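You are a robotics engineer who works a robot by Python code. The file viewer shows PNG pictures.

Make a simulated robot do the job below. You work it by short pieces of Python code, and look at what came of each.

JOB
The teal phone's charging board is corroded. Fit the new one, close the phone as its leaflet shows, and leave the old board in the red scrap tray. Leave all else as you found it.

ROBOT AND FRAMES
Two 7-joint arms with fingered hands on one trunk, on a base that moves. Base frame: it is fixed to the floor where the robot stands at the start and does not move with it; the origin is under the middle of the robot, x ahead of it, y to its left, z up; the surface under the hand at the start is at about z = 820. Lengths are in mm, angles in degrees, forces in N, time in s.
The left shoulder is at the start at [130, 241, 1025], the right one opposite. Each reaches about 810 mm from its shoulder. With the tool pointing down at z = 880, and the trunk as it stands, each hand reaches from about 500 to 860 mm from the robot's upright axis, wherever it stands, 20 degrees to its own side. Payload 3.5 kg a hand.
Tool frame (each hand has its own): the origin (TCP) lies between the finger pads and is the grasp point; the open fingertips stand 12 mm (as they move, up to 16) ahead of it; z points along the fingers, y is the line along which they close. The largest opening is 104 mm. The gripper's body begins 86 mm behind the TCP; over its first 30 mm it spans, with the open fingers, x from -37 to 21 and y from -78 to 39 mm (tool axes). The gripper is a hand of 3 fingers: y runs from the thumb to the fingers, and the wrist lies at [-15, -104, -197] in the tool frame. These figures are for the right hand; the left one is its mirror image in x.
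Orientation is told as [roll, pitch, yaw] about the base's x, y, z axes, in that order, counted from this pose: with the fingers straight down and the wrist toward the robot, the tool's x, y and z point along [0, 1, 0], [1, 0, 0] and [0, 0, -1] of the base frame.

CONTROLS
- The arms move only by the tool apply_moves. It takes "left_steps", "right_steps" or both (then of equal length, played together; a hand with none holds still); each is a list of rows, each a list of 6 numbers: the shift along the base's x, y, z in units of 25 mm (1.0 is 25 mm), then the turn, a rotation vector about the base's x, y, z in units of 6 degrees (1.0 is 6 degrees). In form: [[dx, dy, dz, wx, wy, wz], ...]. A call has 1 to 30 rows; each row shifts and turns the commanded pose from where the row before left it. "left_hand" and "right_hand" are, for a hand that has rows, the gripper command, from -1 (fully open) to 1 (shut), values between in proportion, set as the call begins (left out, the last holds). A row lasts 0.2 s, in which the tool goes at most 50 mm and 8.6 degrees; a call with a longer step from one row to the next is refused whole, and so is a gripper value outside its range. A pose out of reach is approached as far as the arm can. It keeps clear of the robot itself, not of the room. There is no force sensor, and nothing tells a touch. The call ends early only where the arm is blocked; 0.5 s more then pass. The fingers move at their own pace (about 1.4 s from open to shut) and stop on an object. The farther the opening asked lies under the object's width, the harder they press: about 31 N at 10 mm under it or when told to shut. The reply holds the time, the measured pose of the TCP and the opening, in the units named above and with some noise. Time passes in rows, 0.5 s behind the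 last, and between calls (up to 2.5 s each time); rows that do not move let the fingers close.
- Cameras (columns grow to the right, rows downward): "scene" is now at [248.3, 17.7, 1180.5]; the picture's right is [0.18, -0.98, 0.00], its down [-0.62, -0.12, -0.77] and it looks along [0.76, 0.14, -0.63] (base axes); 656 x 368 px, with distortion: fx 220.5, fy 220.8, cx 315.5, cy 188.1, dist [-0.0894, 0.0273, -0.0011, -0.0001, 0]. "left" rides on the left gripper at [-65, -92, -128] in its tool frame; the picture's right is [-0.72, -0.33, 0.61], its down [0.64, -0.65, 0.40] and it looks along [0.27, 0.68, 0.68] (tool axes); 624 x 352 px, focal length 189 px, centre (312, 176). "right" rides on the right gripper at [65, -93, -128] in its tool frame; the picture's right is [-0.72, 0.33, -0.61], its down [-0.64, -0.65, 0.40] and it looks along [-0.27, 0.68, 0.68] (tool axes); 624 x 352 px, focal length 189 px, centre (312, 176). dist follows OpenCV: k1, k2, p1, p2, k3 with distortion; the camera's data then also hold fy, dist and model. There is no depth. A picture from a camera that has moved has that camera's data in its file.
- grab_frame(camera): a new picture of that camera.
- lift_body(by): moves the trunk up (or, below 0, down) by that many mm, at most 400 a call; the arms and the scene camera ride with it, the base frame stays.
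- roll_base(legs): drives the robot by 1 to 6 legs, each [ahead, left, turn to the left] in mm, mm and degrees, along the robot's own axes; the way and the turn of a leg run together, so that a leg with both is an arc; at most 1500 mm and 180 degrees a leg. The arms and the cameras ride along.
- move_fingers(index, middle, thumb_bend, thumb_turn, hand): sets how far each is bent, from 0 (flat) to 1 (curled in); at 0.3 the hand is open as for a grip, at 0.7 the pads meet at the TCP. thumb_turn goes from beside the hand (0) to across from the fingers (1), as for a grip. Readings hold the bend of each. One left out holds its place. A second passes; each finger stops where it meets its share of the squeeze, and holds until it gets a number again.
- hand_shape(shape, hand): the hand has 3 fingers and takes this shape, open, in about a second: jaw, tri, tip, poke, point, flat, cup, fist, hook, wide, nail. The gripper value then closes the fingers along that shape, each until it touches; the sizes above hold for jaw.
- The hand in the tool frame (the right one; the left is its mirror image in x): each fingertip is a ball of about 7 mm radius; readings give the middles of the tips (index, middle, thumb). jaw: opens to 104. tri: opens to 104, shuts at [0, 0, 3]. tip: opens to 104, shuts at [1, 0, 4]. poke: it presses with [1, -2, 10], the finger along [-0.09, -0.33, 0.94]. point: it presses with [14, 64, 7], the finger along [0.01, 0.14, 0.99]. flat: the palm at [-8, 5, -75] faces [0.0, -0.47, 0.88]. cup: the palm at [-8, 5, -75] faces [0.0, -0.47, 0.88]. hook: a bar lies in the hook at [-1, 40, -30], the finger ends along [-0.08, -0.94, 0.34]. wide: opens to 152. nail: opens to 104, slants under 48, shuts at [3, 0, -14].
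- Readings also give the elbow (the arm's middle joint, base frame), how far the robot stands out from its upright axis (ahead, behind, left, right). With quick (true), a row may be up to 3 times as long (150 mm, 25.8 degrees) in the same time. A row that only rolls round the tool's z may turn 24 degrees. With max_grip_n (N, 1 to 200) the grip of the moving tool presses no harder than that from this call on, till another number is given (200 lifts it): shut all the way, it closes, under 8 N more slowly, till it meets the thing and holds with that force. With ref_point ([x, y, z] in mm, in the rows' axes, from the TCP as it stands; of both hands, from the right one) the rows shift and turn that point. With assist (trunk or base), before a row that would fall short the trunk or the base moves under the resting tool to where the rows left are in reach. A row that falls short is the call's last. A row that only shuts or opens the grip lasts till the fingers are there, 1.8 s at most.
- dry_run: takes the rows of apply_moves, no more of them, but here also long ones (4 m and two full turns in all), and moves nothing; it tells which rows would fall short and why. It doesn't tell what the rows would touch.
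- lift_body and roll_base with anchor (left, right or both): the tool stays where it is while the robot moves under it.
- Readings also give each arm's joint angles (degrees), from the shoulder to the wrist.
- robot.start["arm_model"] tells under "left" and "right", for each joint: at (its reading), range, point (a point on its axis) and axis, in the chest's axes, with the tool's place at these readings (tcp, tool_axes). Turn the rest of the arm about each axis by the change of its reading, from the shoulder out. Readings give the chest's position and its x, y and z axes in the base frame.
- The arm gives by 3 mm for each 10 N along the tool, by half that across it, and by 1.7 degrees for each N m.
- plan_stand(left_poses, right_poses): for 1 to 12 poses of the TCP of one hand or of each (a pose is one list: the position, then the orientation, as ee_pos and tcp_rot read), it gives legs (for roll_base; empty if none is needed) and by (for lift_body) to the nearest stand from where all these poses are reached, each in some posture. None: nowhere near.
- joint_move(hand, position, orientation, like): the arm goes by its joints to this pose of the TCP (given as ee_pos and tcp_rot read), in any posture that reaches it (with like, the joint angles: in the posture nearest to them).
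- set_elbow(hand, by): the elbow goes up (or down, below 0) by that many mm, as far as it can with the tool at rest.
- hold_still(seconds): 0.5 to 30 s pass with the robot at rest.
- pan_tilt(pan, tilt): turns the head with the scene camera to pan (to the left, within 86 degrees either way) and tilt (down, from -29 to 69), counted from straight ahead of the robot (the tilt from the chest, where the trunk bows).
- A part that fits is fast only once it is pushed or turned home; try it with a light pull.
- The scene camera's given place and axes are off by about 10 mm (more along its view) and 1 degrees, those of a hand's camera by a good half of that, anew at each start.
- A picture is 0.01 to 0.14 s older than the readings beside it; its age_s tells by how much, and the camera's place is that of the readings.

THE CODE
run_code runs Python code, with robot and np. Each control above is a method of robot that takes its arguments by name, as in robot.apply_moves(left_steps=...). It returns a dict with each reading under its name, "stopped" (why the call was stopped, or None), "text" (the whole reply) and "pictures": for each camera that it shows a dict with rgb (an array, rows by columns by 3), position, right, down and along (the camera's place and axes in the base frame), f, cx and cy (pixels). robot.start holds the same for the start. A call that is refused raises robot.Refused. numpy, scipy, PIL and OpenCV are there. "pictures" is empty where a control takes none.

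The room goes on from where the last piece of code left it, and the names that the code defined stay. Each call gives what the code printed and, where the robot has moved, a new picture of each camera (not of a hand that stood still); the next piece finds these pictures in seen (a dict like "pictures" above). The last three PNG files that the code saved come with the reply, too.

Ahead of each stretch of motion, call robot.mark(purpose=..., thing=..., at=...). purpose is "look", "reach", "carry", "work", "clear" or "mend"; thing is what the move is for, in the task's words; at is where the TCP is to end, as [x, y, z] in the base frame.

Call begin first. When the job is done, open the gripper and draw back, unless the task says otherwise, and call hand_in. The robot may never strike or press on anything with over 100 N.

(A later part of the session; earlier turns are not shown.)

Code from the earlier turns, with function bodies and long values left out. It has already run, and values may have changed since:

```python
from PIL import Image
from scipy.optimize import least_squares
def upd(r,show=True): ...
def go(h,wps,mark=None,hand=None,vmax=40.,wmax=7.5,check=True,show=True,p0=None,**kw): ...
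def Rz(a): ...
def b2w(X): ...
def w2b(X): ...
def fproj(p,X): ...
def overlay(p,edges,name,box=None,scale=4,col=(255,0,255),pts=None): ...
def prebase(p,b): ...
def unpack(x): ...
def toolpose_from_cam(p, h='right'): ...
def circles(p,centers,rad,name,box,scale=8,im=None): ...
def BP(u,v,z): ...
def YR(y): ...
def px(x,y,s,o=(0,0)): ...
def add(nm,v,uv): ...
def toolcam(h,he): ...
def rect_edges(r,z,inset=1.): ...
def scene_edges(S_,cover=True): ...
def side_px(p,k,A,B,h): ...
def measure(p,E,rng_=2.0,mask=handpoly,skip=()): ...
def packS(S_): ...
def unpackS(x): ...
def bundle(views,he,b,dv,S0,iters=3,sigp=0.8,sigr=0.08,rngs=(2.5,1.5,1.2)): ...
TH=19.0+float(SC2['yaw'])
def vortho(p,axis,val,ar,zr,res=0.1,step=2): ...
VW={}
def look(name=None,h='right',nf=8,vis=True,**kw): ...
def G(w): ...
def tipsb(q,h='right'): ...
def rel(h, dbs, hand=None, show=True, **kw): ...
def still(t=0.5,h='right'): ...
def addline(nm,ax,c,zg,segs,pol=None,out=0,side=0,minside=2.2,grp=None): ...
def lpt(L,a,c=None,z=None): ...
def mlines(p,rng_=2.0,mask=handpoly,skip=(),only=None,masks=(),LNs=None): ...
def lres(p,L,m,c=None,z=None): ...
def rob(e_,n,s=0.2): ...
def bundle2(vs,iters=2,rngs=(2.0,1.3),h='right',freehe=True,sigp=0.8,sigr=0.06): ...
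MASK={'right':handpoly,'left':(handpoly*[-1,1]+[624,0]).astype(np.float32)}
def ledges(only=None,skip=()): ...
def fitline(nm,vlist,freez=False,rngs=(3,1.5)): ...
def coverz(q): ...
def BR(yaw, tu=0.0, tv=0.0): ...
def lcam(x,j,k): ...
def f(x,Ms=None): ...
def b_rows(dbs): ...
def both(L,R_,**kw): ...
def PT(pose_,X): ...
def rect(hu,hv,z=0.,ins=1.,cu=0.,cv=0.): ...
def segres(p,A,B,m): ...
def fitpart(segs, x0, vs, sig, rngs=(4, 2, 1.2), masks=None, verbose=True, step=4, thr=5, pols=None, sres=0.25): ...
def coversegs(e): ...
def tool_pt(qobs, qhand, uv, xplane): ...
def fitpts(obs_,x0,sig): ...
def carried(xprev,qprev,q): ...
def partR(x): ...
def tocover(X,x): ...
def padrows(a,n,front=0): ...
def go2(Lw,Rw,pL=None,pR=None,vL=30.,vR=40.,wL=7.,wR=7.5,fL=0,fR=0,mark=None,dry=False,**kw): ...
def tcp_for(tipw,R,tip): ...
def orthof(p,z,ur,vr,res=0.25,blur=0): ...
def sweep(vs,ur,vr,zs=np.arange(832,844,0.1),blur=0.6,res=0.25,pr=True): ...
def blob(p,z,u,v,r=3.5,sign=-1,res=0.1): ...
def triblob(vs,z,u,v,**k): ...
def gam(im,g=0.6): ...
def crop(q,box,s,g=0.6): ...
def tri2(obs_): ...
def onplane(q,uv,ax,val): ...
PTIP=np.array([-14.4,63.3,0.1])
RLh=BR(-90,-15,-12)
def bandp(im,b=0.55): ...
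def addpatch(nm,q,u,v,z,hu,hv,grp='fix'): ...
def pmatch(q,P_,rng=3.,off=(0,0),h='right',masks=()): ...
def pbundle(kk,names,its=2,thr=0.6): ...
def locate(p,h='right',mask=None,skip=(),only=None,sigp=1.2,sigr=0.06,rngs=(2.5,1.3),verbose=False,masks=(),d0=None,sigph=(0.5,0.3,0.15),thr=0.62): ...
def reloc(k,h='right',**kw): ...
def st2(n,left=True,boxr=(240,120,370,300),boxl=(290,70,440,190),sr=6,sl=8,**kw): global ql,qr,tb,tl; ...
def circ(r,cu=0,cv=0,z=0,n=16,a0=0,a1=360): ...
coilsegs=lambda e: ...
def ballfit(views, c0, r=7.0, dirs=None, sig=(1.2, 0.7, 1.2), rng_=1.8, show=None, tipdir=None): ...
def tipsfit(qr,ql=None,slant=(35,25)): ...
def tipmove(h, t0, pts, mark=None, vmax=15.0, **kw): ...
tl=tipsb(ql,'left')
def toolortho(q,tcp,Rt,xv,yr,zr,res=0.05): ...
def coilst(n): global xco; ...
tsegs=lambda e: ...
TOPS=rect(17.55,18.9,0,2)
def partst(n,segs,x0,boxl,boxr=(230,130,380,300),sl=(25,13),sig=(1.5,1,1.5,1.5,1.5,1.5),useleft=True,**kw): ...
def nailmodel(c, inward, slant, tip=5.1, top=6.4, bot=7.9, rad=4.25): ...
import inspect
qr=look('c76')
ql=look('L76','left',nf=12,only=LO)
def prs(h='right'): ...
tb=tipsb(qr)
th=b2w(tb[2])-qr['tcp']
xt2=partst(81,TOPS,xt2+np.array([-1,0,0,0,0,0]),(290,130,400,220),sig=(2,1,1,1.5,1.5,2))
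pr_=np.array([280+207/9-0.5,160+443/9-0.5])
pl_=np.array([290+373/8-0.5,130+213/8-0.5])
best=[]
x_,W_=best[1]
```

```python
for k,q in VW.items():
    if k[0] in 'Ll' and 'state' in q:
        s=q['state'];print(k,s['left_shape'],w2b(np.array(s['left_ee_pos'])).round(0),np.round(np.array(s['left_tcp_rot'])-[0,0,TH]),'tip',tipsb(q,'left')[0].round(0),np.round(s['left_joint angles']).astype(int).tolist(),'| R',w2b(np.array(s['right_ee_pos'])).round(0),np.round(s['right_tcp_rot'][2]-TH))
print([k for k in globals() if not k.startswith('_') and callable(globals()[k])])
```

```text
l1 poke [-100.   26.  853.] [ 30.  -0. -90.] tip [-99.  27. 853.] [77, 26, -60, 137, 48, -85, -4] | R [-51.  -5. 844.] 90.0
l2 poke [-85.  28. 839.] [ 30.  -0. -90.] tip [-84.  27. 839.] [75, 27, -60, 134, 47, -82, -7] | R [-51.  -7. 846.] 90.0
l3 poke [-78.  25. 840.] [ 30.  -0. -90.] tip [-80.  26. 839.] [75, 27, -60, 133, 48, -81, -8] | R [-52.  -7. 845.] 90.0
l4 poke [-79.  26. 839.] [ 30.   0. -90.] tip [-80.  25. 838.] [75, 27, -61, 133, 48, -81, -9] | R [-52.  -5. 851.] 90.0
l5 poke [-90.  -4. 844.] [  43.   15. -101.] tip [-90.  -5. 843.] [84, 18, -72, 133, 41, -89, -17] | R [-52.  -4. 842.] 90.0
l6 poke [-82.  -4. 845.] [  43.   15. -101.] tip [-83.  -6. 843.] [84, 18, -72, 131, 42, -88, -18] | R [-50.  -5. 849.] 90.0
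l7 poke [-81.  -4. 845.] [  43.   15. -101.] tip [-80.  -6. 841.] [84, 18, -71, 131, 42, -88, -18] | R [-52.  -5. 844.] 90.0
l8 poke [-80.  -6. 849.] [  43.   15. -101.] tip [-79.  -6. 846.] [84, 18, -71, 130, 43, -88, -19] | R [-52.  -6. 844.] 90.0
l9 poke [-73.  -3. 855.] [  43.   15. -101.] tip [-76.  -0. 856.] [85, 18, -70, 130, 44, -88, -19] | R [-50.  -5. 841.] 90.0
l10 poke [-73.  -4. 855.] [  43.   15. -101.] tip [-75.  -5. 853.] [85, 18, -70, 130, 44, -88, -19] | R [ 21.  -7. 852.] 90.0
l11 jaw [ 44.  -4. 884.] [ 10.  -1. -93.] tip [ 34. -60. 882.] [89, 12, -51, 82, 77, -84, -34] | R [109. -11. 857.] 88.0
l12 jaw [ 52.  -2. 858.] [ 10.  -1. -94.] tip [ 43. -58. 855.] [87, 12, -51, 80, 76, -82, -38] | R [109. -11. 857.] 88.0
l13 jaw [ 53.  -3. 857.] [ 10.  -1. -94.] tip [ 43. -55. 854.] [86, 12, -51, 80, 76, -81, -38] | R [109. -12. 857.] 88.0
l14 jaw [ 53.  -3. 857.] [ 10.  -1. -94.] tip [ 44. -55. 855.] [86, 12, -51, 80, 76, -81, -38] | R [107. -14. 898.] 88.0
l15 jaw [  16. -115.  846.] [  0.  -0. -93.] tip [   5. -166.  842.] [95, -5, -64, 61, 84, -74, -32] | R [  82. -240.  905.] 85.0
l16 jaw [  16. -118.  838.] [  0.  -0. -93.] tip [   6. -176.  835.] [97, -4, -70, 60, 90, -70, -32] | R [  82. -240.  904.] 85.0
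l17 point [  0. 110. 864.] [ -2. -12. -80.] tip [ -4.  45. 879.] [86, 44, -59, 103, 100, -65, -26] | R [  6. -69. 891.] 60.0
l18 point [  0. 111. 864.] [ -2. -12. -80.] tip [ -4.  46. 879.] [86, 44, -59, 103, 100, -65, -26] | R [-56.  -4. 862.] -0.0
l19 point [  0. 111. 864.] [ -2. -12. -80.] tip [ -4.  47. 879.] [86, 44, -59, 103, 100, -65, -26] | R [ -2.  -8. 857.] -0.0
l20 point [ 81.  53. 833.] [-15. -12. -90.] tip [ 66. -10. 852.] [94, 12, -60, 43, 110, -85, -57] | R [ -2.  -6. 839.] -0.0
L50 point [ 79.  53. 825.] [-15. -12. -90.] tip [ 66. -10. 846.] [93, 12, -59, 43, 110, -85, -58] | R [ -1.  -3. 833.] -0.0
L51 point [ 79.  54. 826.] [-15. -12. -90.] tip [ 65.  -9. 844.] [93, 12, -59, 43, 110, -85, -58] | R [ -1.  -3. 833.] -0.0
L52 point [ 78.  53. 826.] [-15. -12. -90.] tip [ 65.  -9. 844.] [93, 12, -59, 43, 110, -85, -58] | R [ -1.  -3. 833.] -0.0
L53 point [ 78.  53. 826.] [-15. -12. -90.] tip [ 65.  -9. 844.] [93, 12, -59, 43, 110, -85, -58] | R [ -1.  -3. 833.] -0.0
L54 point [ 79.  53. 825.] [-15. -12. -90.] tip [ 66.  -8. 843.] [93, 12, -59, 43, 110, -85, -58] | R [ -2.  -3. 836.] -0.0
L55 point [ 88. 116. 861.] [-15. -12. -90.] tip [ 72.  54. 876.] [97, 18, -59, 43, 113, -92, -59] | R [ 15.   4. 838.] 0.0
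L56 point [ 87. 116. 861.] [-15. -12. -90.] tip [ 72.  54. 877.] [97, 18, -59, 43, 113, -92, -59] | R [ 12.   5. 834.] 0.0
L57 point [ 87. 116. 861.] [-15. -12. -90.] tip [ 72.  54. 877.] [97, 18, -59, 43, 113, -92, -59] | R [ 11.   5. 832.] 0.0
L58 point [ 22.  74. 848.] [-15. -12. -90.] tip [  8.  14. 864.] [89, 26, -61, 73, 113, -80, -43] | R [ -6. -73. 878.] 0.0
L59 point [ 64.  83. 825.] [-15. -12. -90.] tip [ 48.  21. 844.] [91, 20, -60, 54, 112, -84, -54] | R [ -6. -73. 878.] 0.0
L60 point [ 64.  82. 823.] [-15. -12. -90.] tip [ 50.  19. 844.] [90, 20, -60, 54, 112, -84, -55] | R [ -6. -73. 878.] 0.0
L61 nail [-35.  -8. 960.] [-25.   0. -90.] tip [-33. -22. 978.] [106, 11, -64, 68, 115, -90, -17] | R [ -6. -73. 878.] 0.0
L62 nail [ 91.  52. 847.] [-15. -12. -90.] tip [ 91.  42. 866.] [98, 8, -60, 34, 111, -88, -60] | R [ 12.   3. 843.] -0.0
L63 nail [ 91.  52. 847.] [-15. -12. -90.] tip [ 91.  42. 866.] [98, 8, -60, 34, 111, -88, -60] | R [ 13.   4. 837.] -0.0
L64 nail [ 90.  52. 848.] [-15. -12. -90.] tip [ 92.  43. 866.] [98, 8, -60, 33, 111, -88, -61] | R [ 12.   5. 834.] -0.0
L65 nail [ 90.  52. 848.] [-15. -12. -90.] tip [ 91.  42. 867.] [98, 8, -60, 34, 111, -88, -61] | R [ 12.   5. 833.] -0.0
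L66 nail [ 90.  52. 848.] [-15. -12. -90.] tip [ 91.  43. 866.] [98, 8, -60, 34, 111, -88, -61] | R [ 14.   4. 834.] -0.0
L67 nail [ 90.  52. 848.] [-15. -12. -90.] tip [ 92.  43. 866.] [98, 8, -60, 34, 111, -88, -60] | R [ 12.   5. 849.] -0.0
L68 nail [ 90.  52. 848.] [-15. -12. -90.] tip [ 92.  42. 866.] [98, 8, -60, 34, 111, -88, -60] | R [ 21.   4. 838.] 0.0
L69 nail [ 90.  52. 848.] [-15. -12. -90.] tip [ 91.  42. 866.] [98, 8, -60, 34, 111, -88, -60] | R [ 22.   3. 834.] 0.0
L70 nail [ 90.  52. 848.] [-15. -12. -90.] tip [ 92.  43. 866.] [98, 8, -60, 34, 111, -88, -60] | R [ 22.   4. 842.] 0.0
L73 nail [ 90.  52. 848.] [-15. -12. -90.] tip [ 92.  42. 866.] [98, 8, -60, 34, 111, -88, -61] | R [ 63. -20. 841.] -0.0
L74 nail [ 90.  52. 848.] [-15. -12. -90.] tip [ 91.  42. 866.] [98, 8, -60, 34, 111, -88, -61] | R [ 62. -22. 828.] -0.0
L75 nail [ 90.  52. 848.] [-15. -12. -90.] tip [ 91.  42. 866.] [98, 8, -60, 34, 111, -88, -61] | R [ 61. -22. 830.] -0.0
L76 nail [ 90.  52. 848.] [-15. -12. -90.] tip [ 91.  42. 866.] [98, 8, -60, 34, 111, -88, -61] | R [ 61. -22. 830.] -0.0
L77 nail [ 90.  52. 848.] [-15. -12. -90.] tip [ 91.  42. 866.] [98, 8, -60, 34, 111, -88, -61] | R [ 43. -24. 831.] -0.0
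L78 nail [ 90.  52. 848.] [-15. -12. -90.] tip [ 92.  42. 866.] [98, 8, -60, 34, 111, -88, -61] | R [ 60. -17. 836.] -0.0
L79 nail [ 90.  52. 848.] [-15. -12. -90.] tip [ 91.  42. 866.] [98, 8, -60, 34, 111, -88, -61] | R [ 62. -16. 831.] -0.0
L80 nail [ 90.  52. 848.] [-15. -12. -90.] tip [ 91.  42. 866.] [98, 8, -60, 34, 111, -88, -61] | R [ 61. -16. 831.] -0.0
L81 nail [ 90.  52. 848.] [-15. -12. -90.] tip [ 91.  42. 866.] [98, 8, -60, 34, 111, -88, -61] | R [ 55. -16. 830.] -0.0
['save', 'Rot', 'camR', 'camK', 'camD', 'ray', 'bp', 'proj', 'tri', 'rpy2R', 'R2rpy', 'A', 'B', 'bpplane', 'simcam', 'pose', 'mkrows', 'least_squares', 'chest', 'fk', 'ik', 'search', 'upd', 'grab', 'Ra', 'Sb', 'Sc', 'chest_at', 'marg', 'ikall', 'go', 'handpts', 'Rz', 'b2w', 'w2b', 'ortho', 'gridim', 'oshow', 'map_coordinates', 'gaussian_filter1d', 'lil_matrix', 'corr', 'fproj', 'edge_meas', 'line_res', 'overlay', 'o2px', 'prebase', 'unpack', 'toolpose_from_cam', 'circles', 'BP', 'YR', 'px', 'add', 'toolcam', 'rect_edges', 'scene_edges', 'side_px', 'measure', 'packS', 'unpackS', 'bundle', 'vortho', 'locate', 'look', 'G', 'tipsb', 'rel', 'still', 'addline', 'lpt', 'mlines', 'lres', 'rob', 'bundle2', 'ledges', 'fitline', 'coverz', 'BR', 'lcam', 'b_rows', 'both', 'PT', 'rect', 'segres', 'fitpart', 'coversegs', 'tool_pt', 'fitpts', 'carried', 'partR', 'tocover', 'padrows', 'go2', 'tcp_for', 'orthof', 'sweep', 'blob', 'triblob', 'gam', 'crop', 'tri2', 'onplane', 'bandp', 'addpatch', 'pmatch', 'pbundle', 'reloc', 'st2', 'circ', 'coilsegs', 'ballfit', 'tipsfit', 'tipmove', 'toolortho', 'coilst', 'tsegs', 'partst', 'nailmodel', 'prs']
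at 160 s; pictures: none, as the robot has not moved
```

```python
XT_TILT=np.array([64.0,-22.1,842.2,-1.3,32.1,-1.6])
tcpL=tcp_for(BP(58,19,868),RLh,PTIP);print(w2b(tcpL))
r=go('left',[(tcpL,RLh)],mark=('reach','top plate (prop its left edge)'),vmax=20)
r=upd(robot.hand_shape(shape='point',hand='left'),False)
r=go('left',[(tcp_for(BP(57,11,847),RLh,PTIP),RLh)],vmax=12)
st2(82,boxr=(250,150,360,270),boxl=(270,110,400,220),sr=8,sl=7)
```

```text
[ 71.94  80.16 851.29]
t 160.8 stopped None
  left [691.2, 269.4, 852.9] [-15.0, -12.0, -70.7] w 10.4 nail q [93.7, 17.7, -58.9, 50.6, 111.4, -86.9, -53.9]
  right [707.3, 173.6, 829.9] [0.1, 2.3, 18.9] w 32.3 nail q [103.1, 20.0, -84.0, 98.2, 52.8, -86.0, 75.5]
t 163.3 stopped None
  left [691.7, 261.0, 830.9] [-15.1, -12.0, -70.8] w 0.1 point q [91.6, 16.7, -59.1, 50.6, 110.3, -85.2, -54.9]
  right [705.7, 172.3, 830.2] [0.2, 2.4, 19.0] w 32.2 nail q [103.1, 20.1, -84.0, 98.3, 52.9, -86.1, 75.6]
   lines 74 patches ['tph_fr', 'tph_fl', 'blue', 'dark'] ph [-0.16 -0.1  -0.03] sd [0.19 0.11 0.09]
look c82 tcp(b) [ 54.25 -16.74 830.28] rpy [ 0.01  2.45 -0.28] | cam [ 54.26 -15.11 830.69] | read [ 53.34 -16.19 830.2 ] d [ 0.57 -1.3  -0.44 -0.08  0.01 -0.04]
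R tips [[77.9, -15.1, 843.7], [31.1, -14.6, 846.9]] w 32.2 [0.7, 0.93, 0.5, 1.0]
   lines 87 patches ['lab', 'lab2', 'tph_nr', 'holeL', 'holeM'] ph [ 0.18 -0.04 -0.03] sd [0.25 0.14 0.32]
look L82 tcp(b) [ 68.59  71.04 831.87] rpy [-15.07 -11.76 -90.06] | cam [ 70.38  72.26 831.02] | read [ 69.37  72.16 830.9 ] d [-1.44 -1.98  0.97  0.07  0.    0.09]
L tip [ 55.1   9.8 848.3] [-13.9, 63.3, 0.0]
at 163 s; pictures: scene, left, r.png, l.png
```

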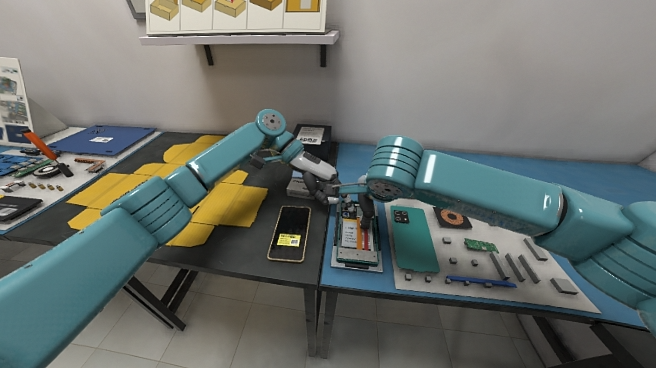

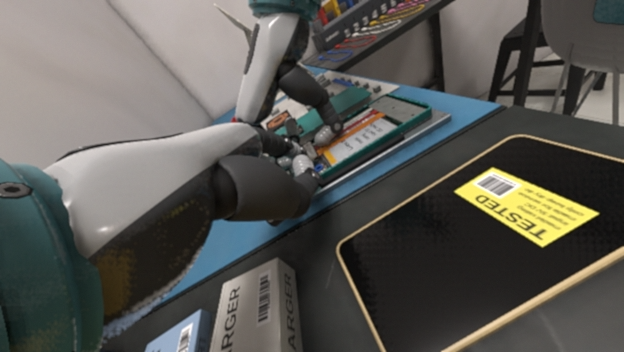

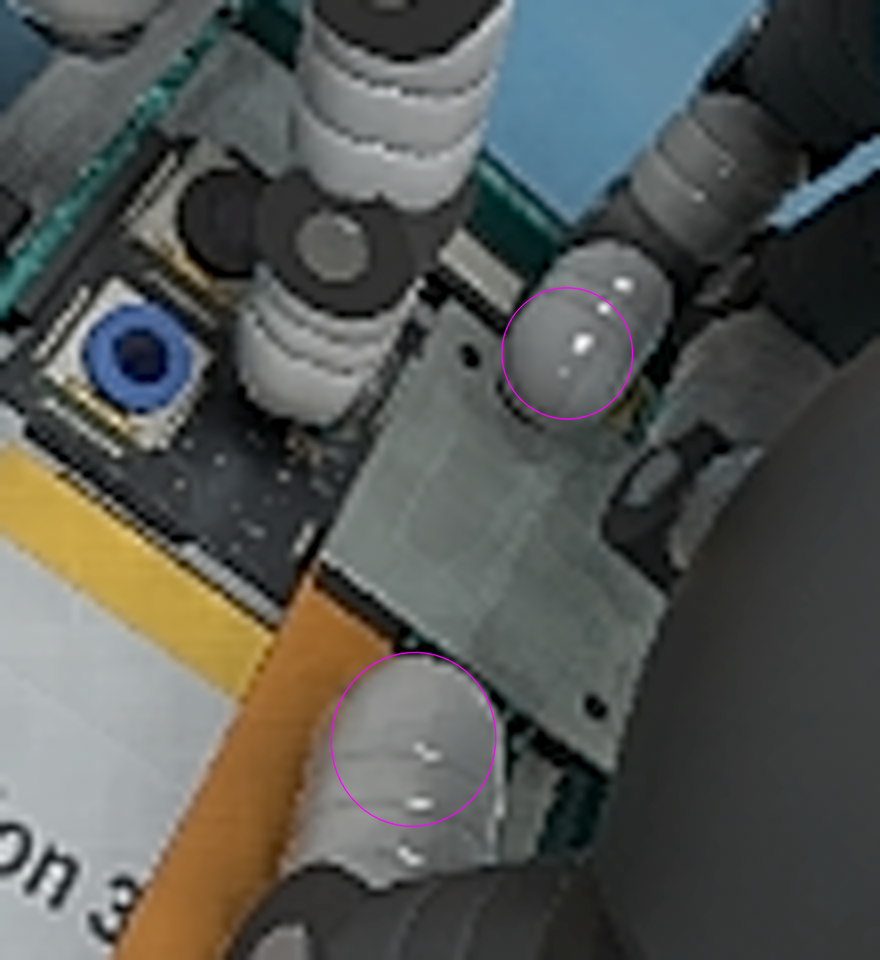

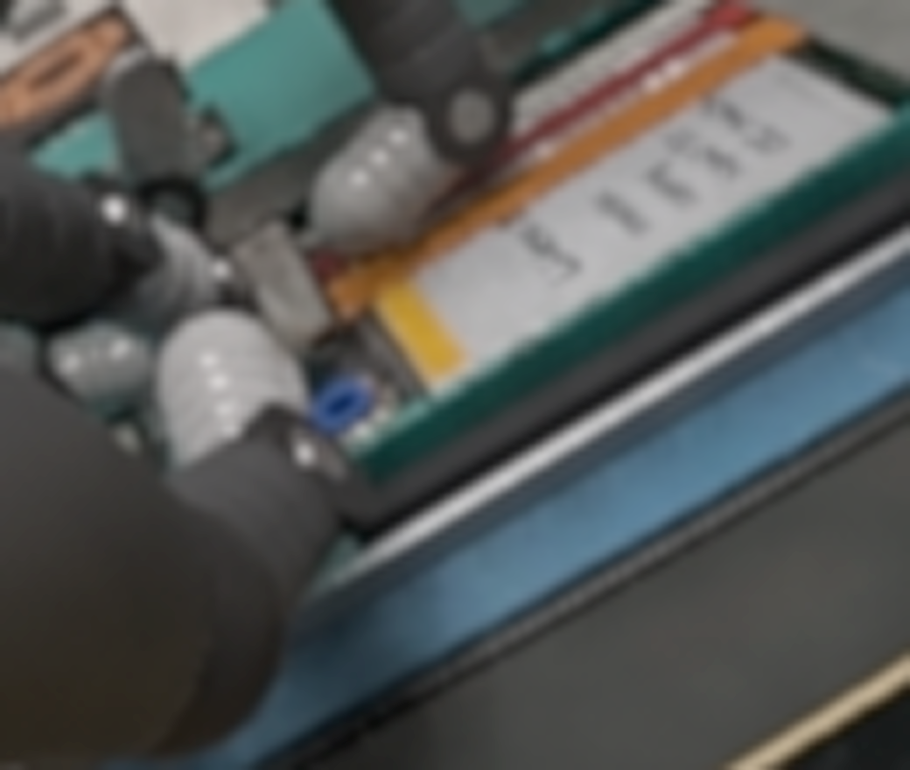

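```python
xt2,W_=fitpart(TOPS,np.array([60.8,-21.8,838.0,-2,1.5,-1.3]),[qr],(2,1,0.5,1,1,2),masks=[MASK['right']],rngs=(3,2,1.2),verbose=False);print(xt2)
fd=Rz(-TH)@ql['Rt']@np.array([-0.01,0.14,0.99]);do=Rz(-TH)@ql['Rt']@np.array([0,0.99,-0.14])
c,n=ballfit([qr],tl[0],tipdir=(fd,do),sig=np.array([1.5,1.5,1.0]));print(c,n,tl[0])
boxr=(260,160,340,240)
im=gam(overlay(qr,W_,None,boxr,11),0.8)
circles(qr,b2w(np.array([c,tl[0]])),7,'r.png',boxr,11,im)
```

```text
[ 61.36 -21.58 837.88  -1.73   2.5   -0.74]
[ 55.11  11.1  848.15] 6 [ 55.1    9.82 848.31]
at 163 s; pictures: r.png
```

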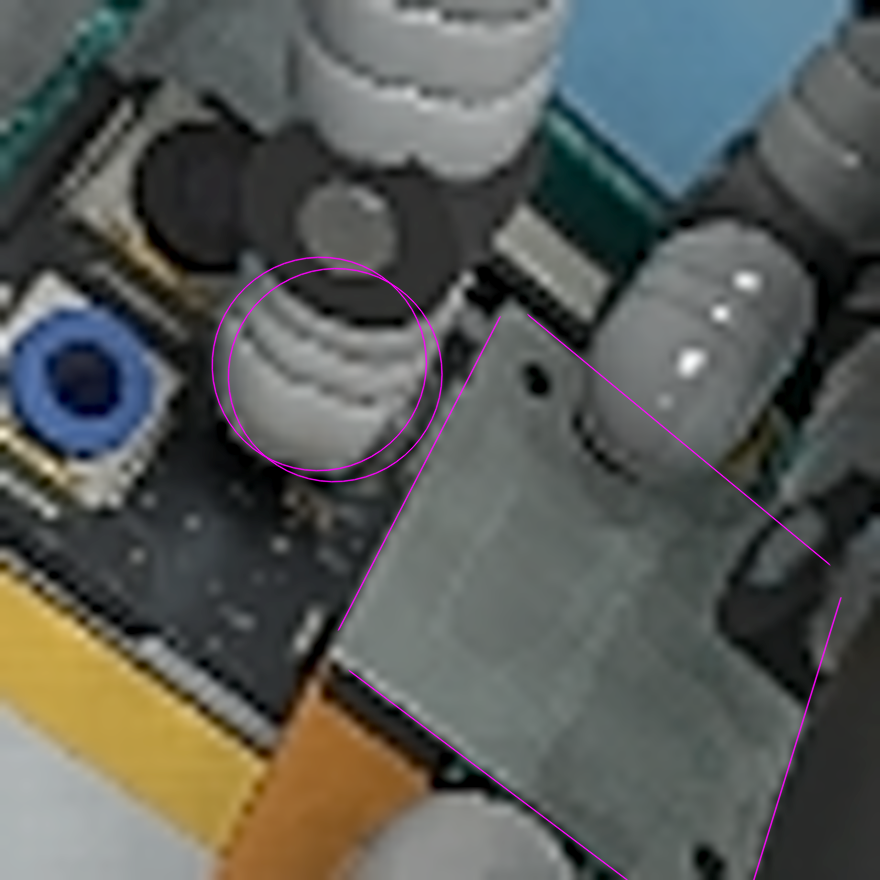

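```python
def b2rows(dbs):
    rows=[]
    for d in dbs:
        d=np.array(list(d)+[0]*(6-len(d)),float)
        rows.append([float(x) for x in np.concatenate([Rz(TH)@d[:3]/25,Rz(TH)@d[3:]/6])])
    return rows
def rel2(Ld,Rd,lh=None,rh=None,**kw):
    n=max(len(Ld),len(Rd));Ld=list(Ld)+[(0,0,0)]*(n-len(Ld));Rd=list(Rd)+[(0,0,0)]*(n-len(Rd))
    a=dict(left_steps=b2rows(Ld),right_steps=b2rows(Rd))
    if lh is not None:a['left_hand']=lh
    if rh is not None:a['right_hand']=rh
    r=upd(robot.apply_moves(**a,**kw),False);prs('left');prs('right');return r
robot.mark(purpose='reach',thing='top plate',at=[float(a) for a in BP(61,-21,836.5)])
rel2([(-1,-2,-1)],[(0,0,6.5)])
rel2([(-1,-2.5,-2),(0,-1,-2.5),(0,0,-1.5)],[(3,-1.5,1.5,0,-1,0),(4,-2,0,0,-0.5,0)],rh=G(42))
def lball(show=True):
    fd=Rz(-TH)@ql['Rt']@np.array([-0.01,0.14,0.99]);do=Rz(-TH)@ql['Rt']@np.array([0,0.99,-0.14])
    c,n=ballfit([qr],tl[0]+[0,1,0],tipdir=(fd,do),sig=np.array([1.,1.,1.0]));print('Lball',c.round(1),n);return c
xt2=partst(83,TOPS,xt2,(270,110,400,220),boxr=(240,140,380,290),sig=(1.5,1,1,1.5,1.5,2),sl=(29,20));lb=lball()
```

```text
t 164.1 [ 67.9   70.67 829.7 ] [-15.0, -12.0, -70.8] w 0.1 [[-13.9, 63.3, 0.0], [9.0, -7.1, -57.8], [-17.4, 30.8, -26.8]] [0.28, 1.0, 0.98, 0.87]
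t 164.1 [ 53.73 -16.01 834.6 ] [0.1, 2.7, 18.9] w 31.6 [[1.9, 23.4, -13.2], [-8.8, -4.7, -47.7], [2.0, -23.8, -15.6]] [0.69, 0.93, 0.5, 1.0]
t 165.0 [ 65.85  67.25 823.4 ] [-15.1, -12.0, -70.8] w 0.1 [[-13.9, 63.3, 0.0], [9.0, -7.1, -57.8], [-17.4, 30.8, -26.8]] [0.28, 1.0, 0.98, 0.87]
t 165.0 [ 60.69 -20.35 835.5 ] [0.1, 1.4, 19.0] w 42.4 [[0.7, 27.9, -14.1], [-8.8, -4.7, -47.7], [1.2, -28.9, -15.3]] [0.63, 0.93, 0.42, 1.0]
   lines 77 patches ['tph_fr', 'tph_fl', 'blue', 'dark'] ph [-0.18  0.05 -0.04] sd [0.19 0.1  0.1 ]
look c83 tcp(b) [ 60.04 -21.06 836.62] rpy [ 0.1   1.5  -0.25] | cam [ 60.25 -19.94 836.85] | read [ 60.69 -20.35 835.5 ] d [ 0.27 -1.1  -0.17  0.    0.04 -0.02]
R tips [[88.3, -20.5, 850.0], [31.6, -19.8, 852.7]] w 42.4 [0.63, 0.93, 0.42, 1.0]
   lines 94 patches ['lab', 'scrNR', 'tph_nr', 'holeL', 'holeM'] ph [ 0.05 -0.07 -0.03] sd [0.22 0.18 0.34]
look L83 tcp(b) [ 65.73  66.73 824.84] rpy [-15.01 -11.83 -89.97] | cam [ 66.65  67.89 824.07] | read [ 65.85  67.25 823.4 ] d [-0.64 -1.62  0.88  0.06  0.    0.09]
L tip [ 52.3   5.5 841.3] [-13.9, 63.3, 0.0]
balls [[88.4, -20.7, 848.8], [31.3, -19.8, 852.8]] [[87.8, -20.5, 849.5], [31.5, -19.9, 853.4]]
part [ 60.68 -21.43 838.82  -1.78   2.72  -1.  ]
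Lball [ 52.3   6.5 841.3] 8
at 165 s; pictures: scene, right, left, r.png, l.png
```

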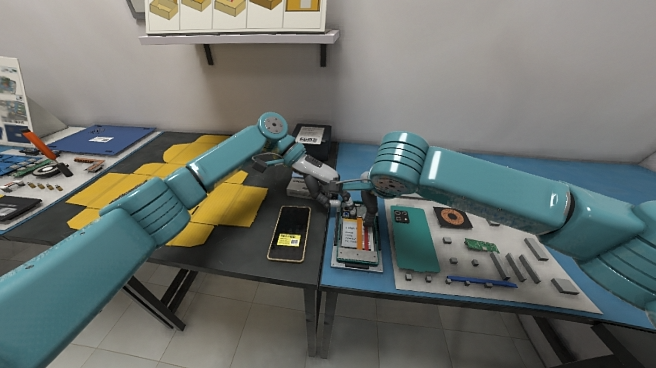

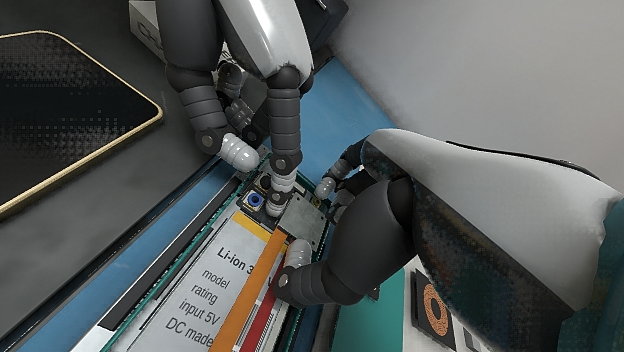

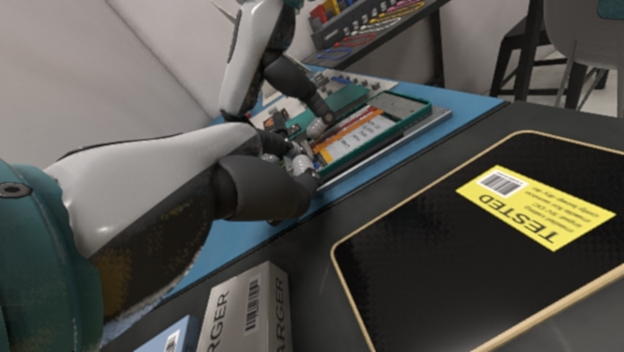

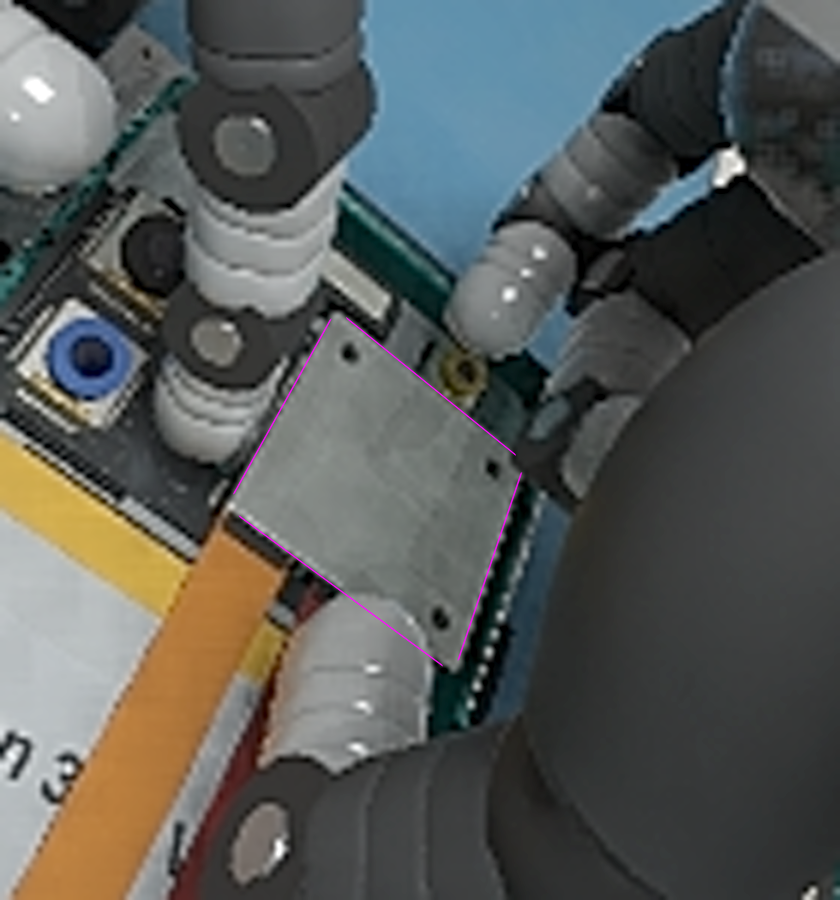

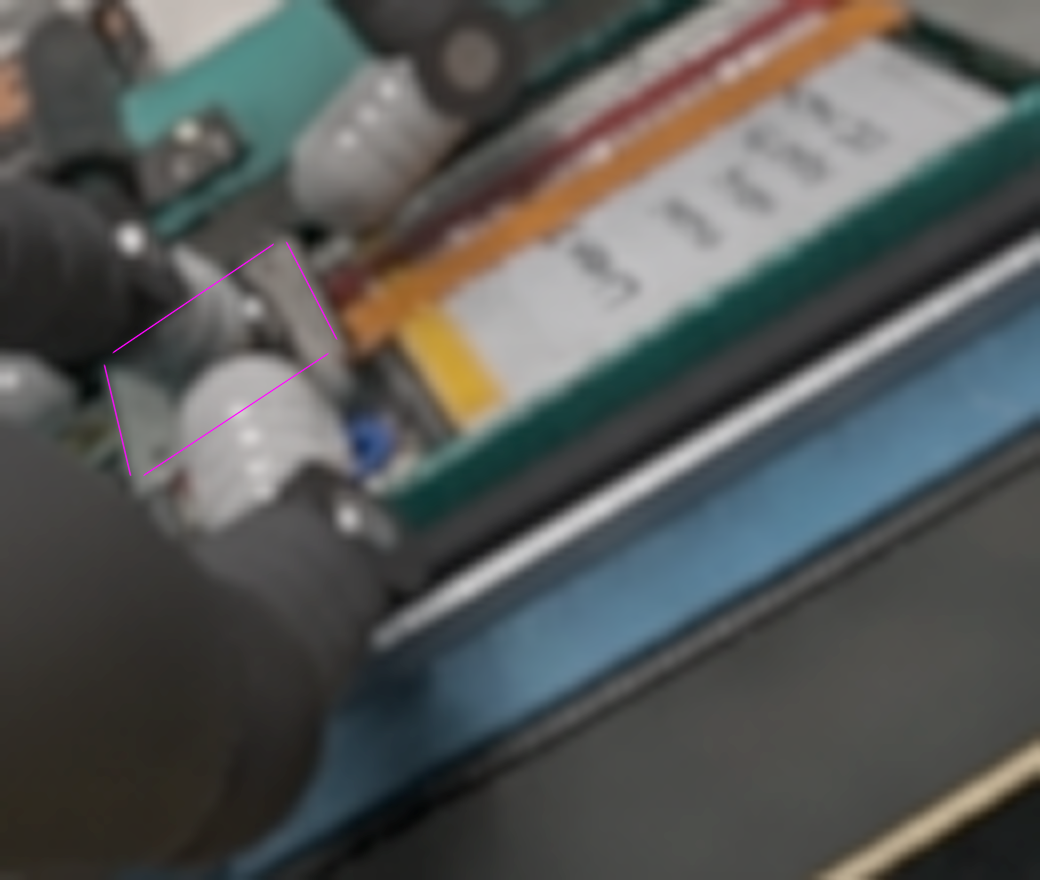

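```python
robot.mark(purpose='work',thing='top plate (raise its left edge)',at=[float(a) for a in BP(66.5,60,831)])
r=rel('left',[(0.5,-2.5,0),(0.3,-2.3,0),(0,-1.7,0),(0,-0.2,1.5),(0,-0.3,3),(0,-0.3,2.5)])
xt3=partst(84,TOPS,xt2+np.array([0,0,2.5,9,0,0]),(270,110,400,220),boxr=(240,140,380,290),sig=(1.5,1,3,6,1.5,2),sl=(29,20));lb=lball()
```

```text
t 166.7 stop None [ 68.7   60.53 831.2 ] [-15.0, -12.1, -70.8] w 96.2 [[-13.9, 61.2, 0.1], [9.0, -7.1, -57.8], [-17.4, 30.8, -26.8]]
   lines 79 patches ['scrFL', 'tph_fr', 'tph_fl', 'blue', 'dark', 'pcb'] ph [-0.14 -0.19 -0.05] sd [0.19 0.1  0.1 ]
look c84 tcp(b) [ 60.07 -20.81 836.77] rpy [ 0.08  1.49 -0.24] | cam [ 60.23 -19.8  836.99] | read [ 60.72 -20.25 835.6 ] d [ 0.27 -1.04 -0.17  0.01  0.03 -0.  ]
R tips [[88.3, -20.3, 850.1], [31.6, -19.5, 852.8]] w 42.4 [0.63, 0.93, 0.42, 1.0]
   lines 101 patches ['lab', 'scrNL', 'scrNR', 'tph_nr', 'holeL', 'holeM'] ph [ 0.27 -0.32  0.05] sd [0.23 0.15 0.32]
look L84 tcp(b) [ 67.37  60.43 832.42] rpy [-14.97 -11.9  -89.97] | cam [ 69.35  60.87 832.12] | read [ 68.7   60.53 831.2 ] d [-1.96 -1.32  0.39  0.07 -0.02  0.11]
L tip [ 53.9   1.3 848.5] [-13.9, 61.2, 0.1]
balls [[87.5, -20.1, 849.8], [31.8, -19.8, 853.0]] [[87.8, -20.2, 849.5], [31.6, -19.7, 853.4]]
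part [ 60.59 -20.16 843.24   8.74   1.57   0.82]
Lball [ 53.2   2.2 848.1] 6
at 167 s; pictures: scene, left, r.png, l.png
```

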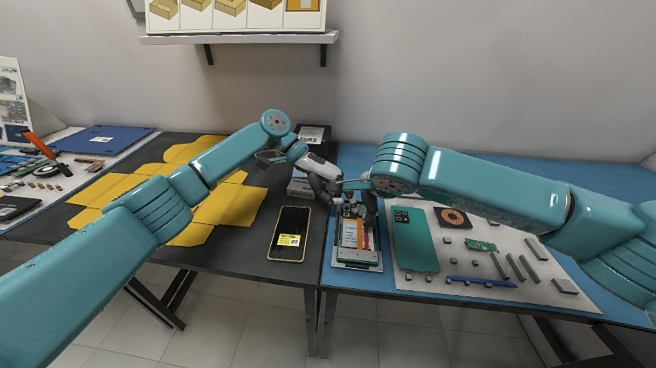

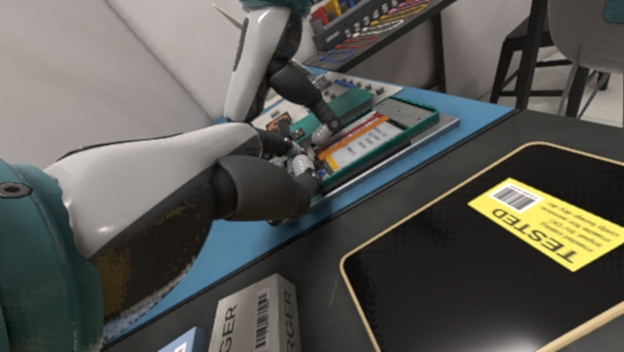

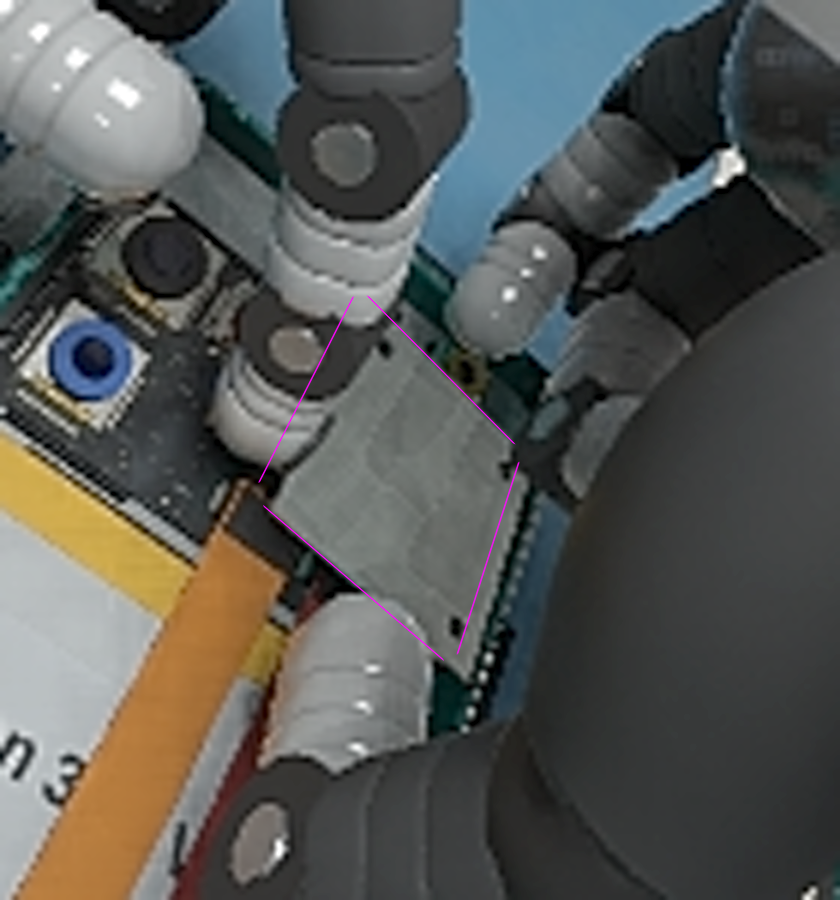

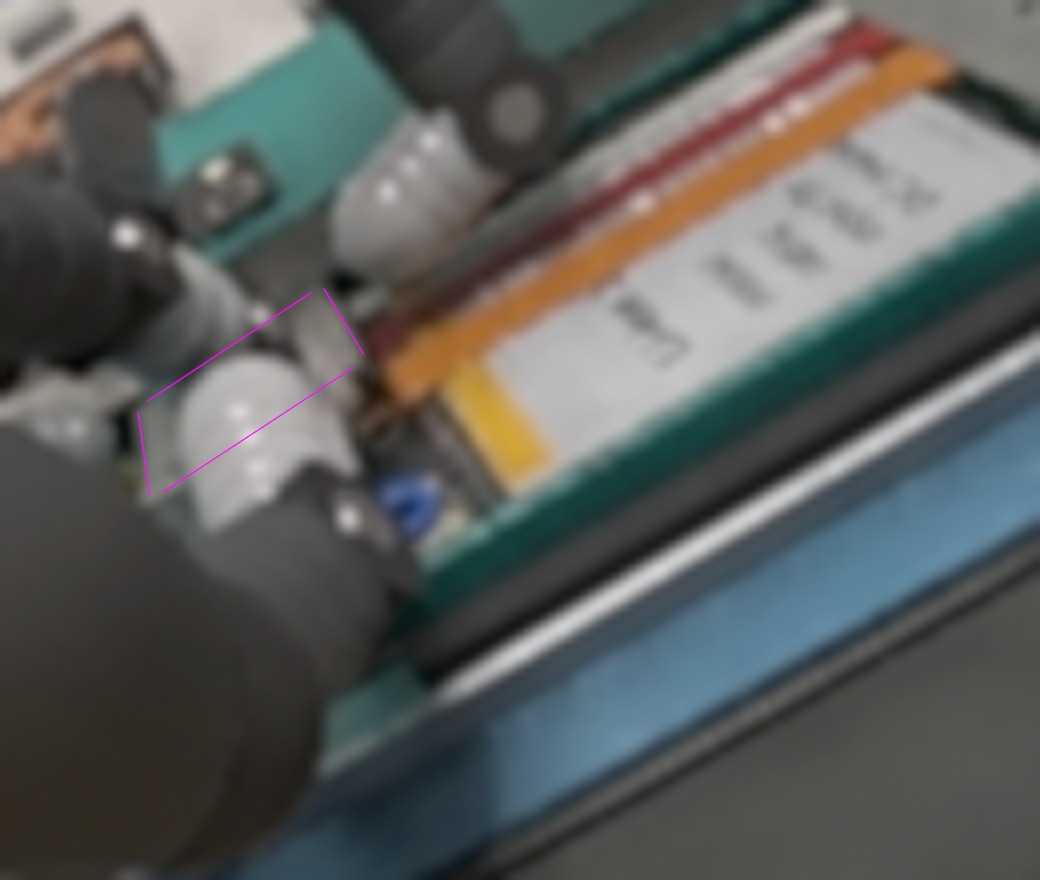

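```python
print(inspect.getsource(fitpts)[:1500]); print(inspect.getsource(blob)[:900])
TOPH=np.array([(13.05,14.0,0),(12.95,-14.0,0),(-13.05,-14.2,0)])
def pxb(box,s,x,y): return np.array([box[0]+(x+0.5)/s-0.5,box[1]+(y+0.5)/s-0.5])
bx=(240,140,380,290)
obs=[pxb(bx,6,386,349),pxb(bx,6,506,470),pxb(bx,6,457,626)]
for roll in (7,10,13):
    def f(y):
        x=np.array([y[0],y[1],y[2],roll,y[3],y[4]]);uv=fproj(qr,PT(x,TOPH));re=w2b(PT(x,np.array([[0,-18.9,0]])))[0]
        return np.concatenate([(uv-np.array(obs)).ravel()/0.3,[(re[1]+41.8)/0.4,y[3]/2]])
    s_=least_squares(f,[61,-23,841,0,0]);y=s_.x;print(roll,y.round(2),round(s_.cost,2),w2b(PT([y[0],y[1],y[2],roll,y[3],y[4]],np.array([[0,-18.9,0],[-8,18.9,0]]))).round(1).tolist())
xt3,W_=fitpart(TOPS[:3],np.array([61,-23.2,841.3,10,0.5,-0.3]),[qr],(1.5,0.5,1,3,1.5,2),masks=[MASK['right']],rngs=(2,1.2),verbose=False);print(xt3)
Image.fromarray(gam(overlay(qr,[tuple(PT(xt3,np.array(s))) for s in TOPS],None,(270,170,350,265),10),0.8)).save('r.png')
```

```text
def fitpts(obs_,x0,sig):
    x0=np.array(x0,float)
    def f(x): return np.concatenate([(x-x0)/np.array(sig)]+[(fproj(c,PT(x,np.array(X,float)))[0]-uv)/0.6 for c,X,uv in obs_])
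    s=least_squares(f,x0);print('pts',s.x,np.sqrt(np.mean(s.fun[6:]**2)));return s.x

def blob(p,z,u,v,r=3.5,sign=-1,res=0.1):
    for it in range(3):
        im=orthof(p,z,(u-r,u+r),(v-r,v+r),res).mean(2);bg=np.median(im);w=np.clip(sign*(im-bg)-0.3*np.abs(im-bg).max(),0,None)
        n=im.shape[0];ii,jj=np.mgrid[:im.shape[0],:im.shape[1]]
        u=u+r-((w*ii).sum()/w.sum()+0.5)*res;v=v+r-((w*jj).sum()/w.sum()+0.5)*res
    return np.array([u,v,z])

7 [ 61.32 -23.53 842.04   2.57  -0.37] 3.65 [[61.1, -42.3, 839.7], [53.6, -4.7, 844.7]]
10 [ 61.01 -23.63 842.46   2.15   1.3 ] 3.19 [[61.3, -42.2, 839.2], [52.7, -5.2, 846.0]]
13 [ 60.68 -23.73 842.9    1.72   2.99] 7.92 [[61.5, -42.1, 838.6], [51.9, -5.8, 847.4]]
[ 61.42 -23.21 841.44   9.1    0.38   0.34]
at 167 s; pictures: r.png
```

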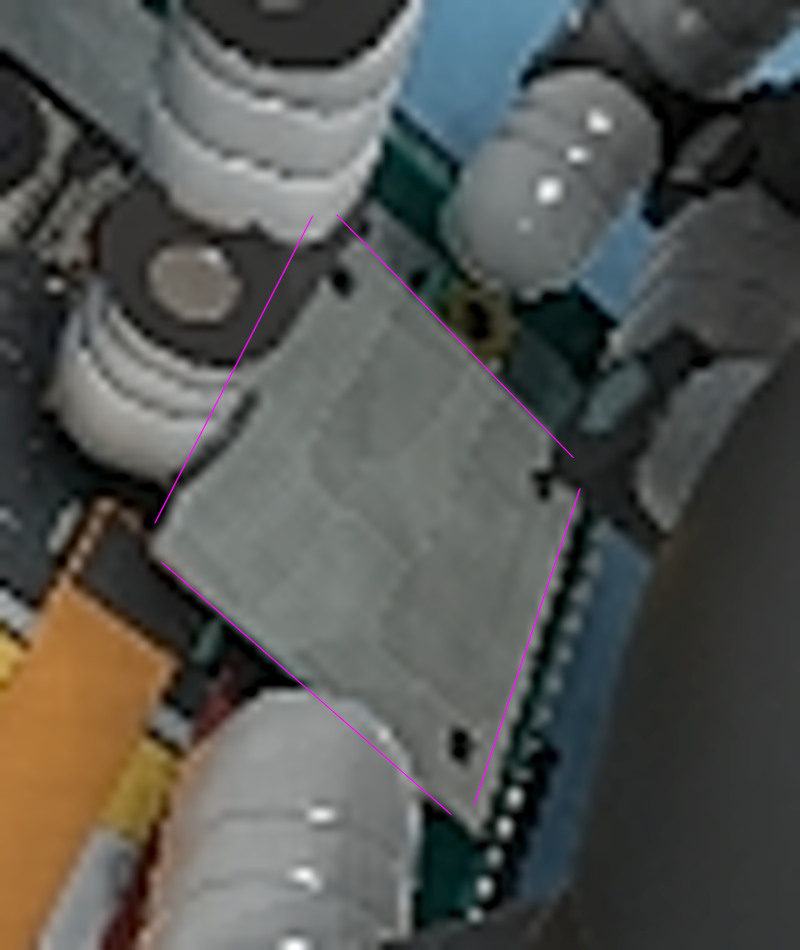

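```python
robot.mark(purpose='reach',thing='top plate',at=[float(a) for a in BP(61.2,-21.5,832)])
rel2([(0,-0.3,1.5),(0,-0.4,1.5)],[(1.0,-0.4,-1.5,0,-2,0),(0.6,-0.2,-2.0,0,-1.3,0),(0,0,-1.0)],rh=G(39))
st2(85,left=False,boxr=(260,160,360,280),sr=8);print(tipsfit(qr,None,(28,17)).round(1))
xt3,W_=fitpart(TOPS[:3],xt3+np.array([0,0,1.7,4,0,0]),[qr],(1.5,0.5,1,3,1.5,2),masks=[MASK['right']],rngs=(2,1.2),verbose=False);print(xt3)
Image.fromarray(gam(overlay(qr,[tuple(PT(xt3,np.array(s))) for s in TOPS],None,(270,170,350,265),10),0.8)).save('a.png')
```

```text
t 167.7 [ 68.57  62.28 835.1 ] [-15.0, -12.2, -70.8] w 96.2 [[-13.2, 62.3, 0.0], [9.0, -7.1, -57.8], [-17.4, 30.8, -26.8]] [0.29, 1.0, 0.98, 0.87]
t 167.7 [ 62.14 -22.87 830.6 ] [0.2, -1.9, 18.9] w 39.6 [[1.5, 27.0, -12.8], [-8.8, -4.7, -47.7], [2.3, -27.8, -14.8]] [0.65, 0.93, 0.43, 1.0]
   lines 79 patches ['tph_fr', 'blue', 'dark', 'pcb'] ph [-0.41 -0.26 -0.07] sd [0.2  0.09 0.11]
look c85 tcp(b) [ 62.14 -22.5  832.61] rpy [ 0.24 -1.7  -0.41] | cam [ 62.15 -21.15 832.66] | read [ 62.14 -22.87 830.6 ] d [ 0.51 -1.38  0.04  0.05  0.04 -0.  ]
R tips [[88.8, -21.2, 846.2], [33.9, -20.1, 846.6]] w 39.6 [0.65, 0.93, 0.43, 1.0]
[[ 87.6 -21.4 845.6]
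 [ 33.8 -20.4 847.7]]
[ 61.97 -23.23 843.48  16.03   0.15  -1.11]
at 168 s; pictures: scene, right, left, r.png, a.png
```

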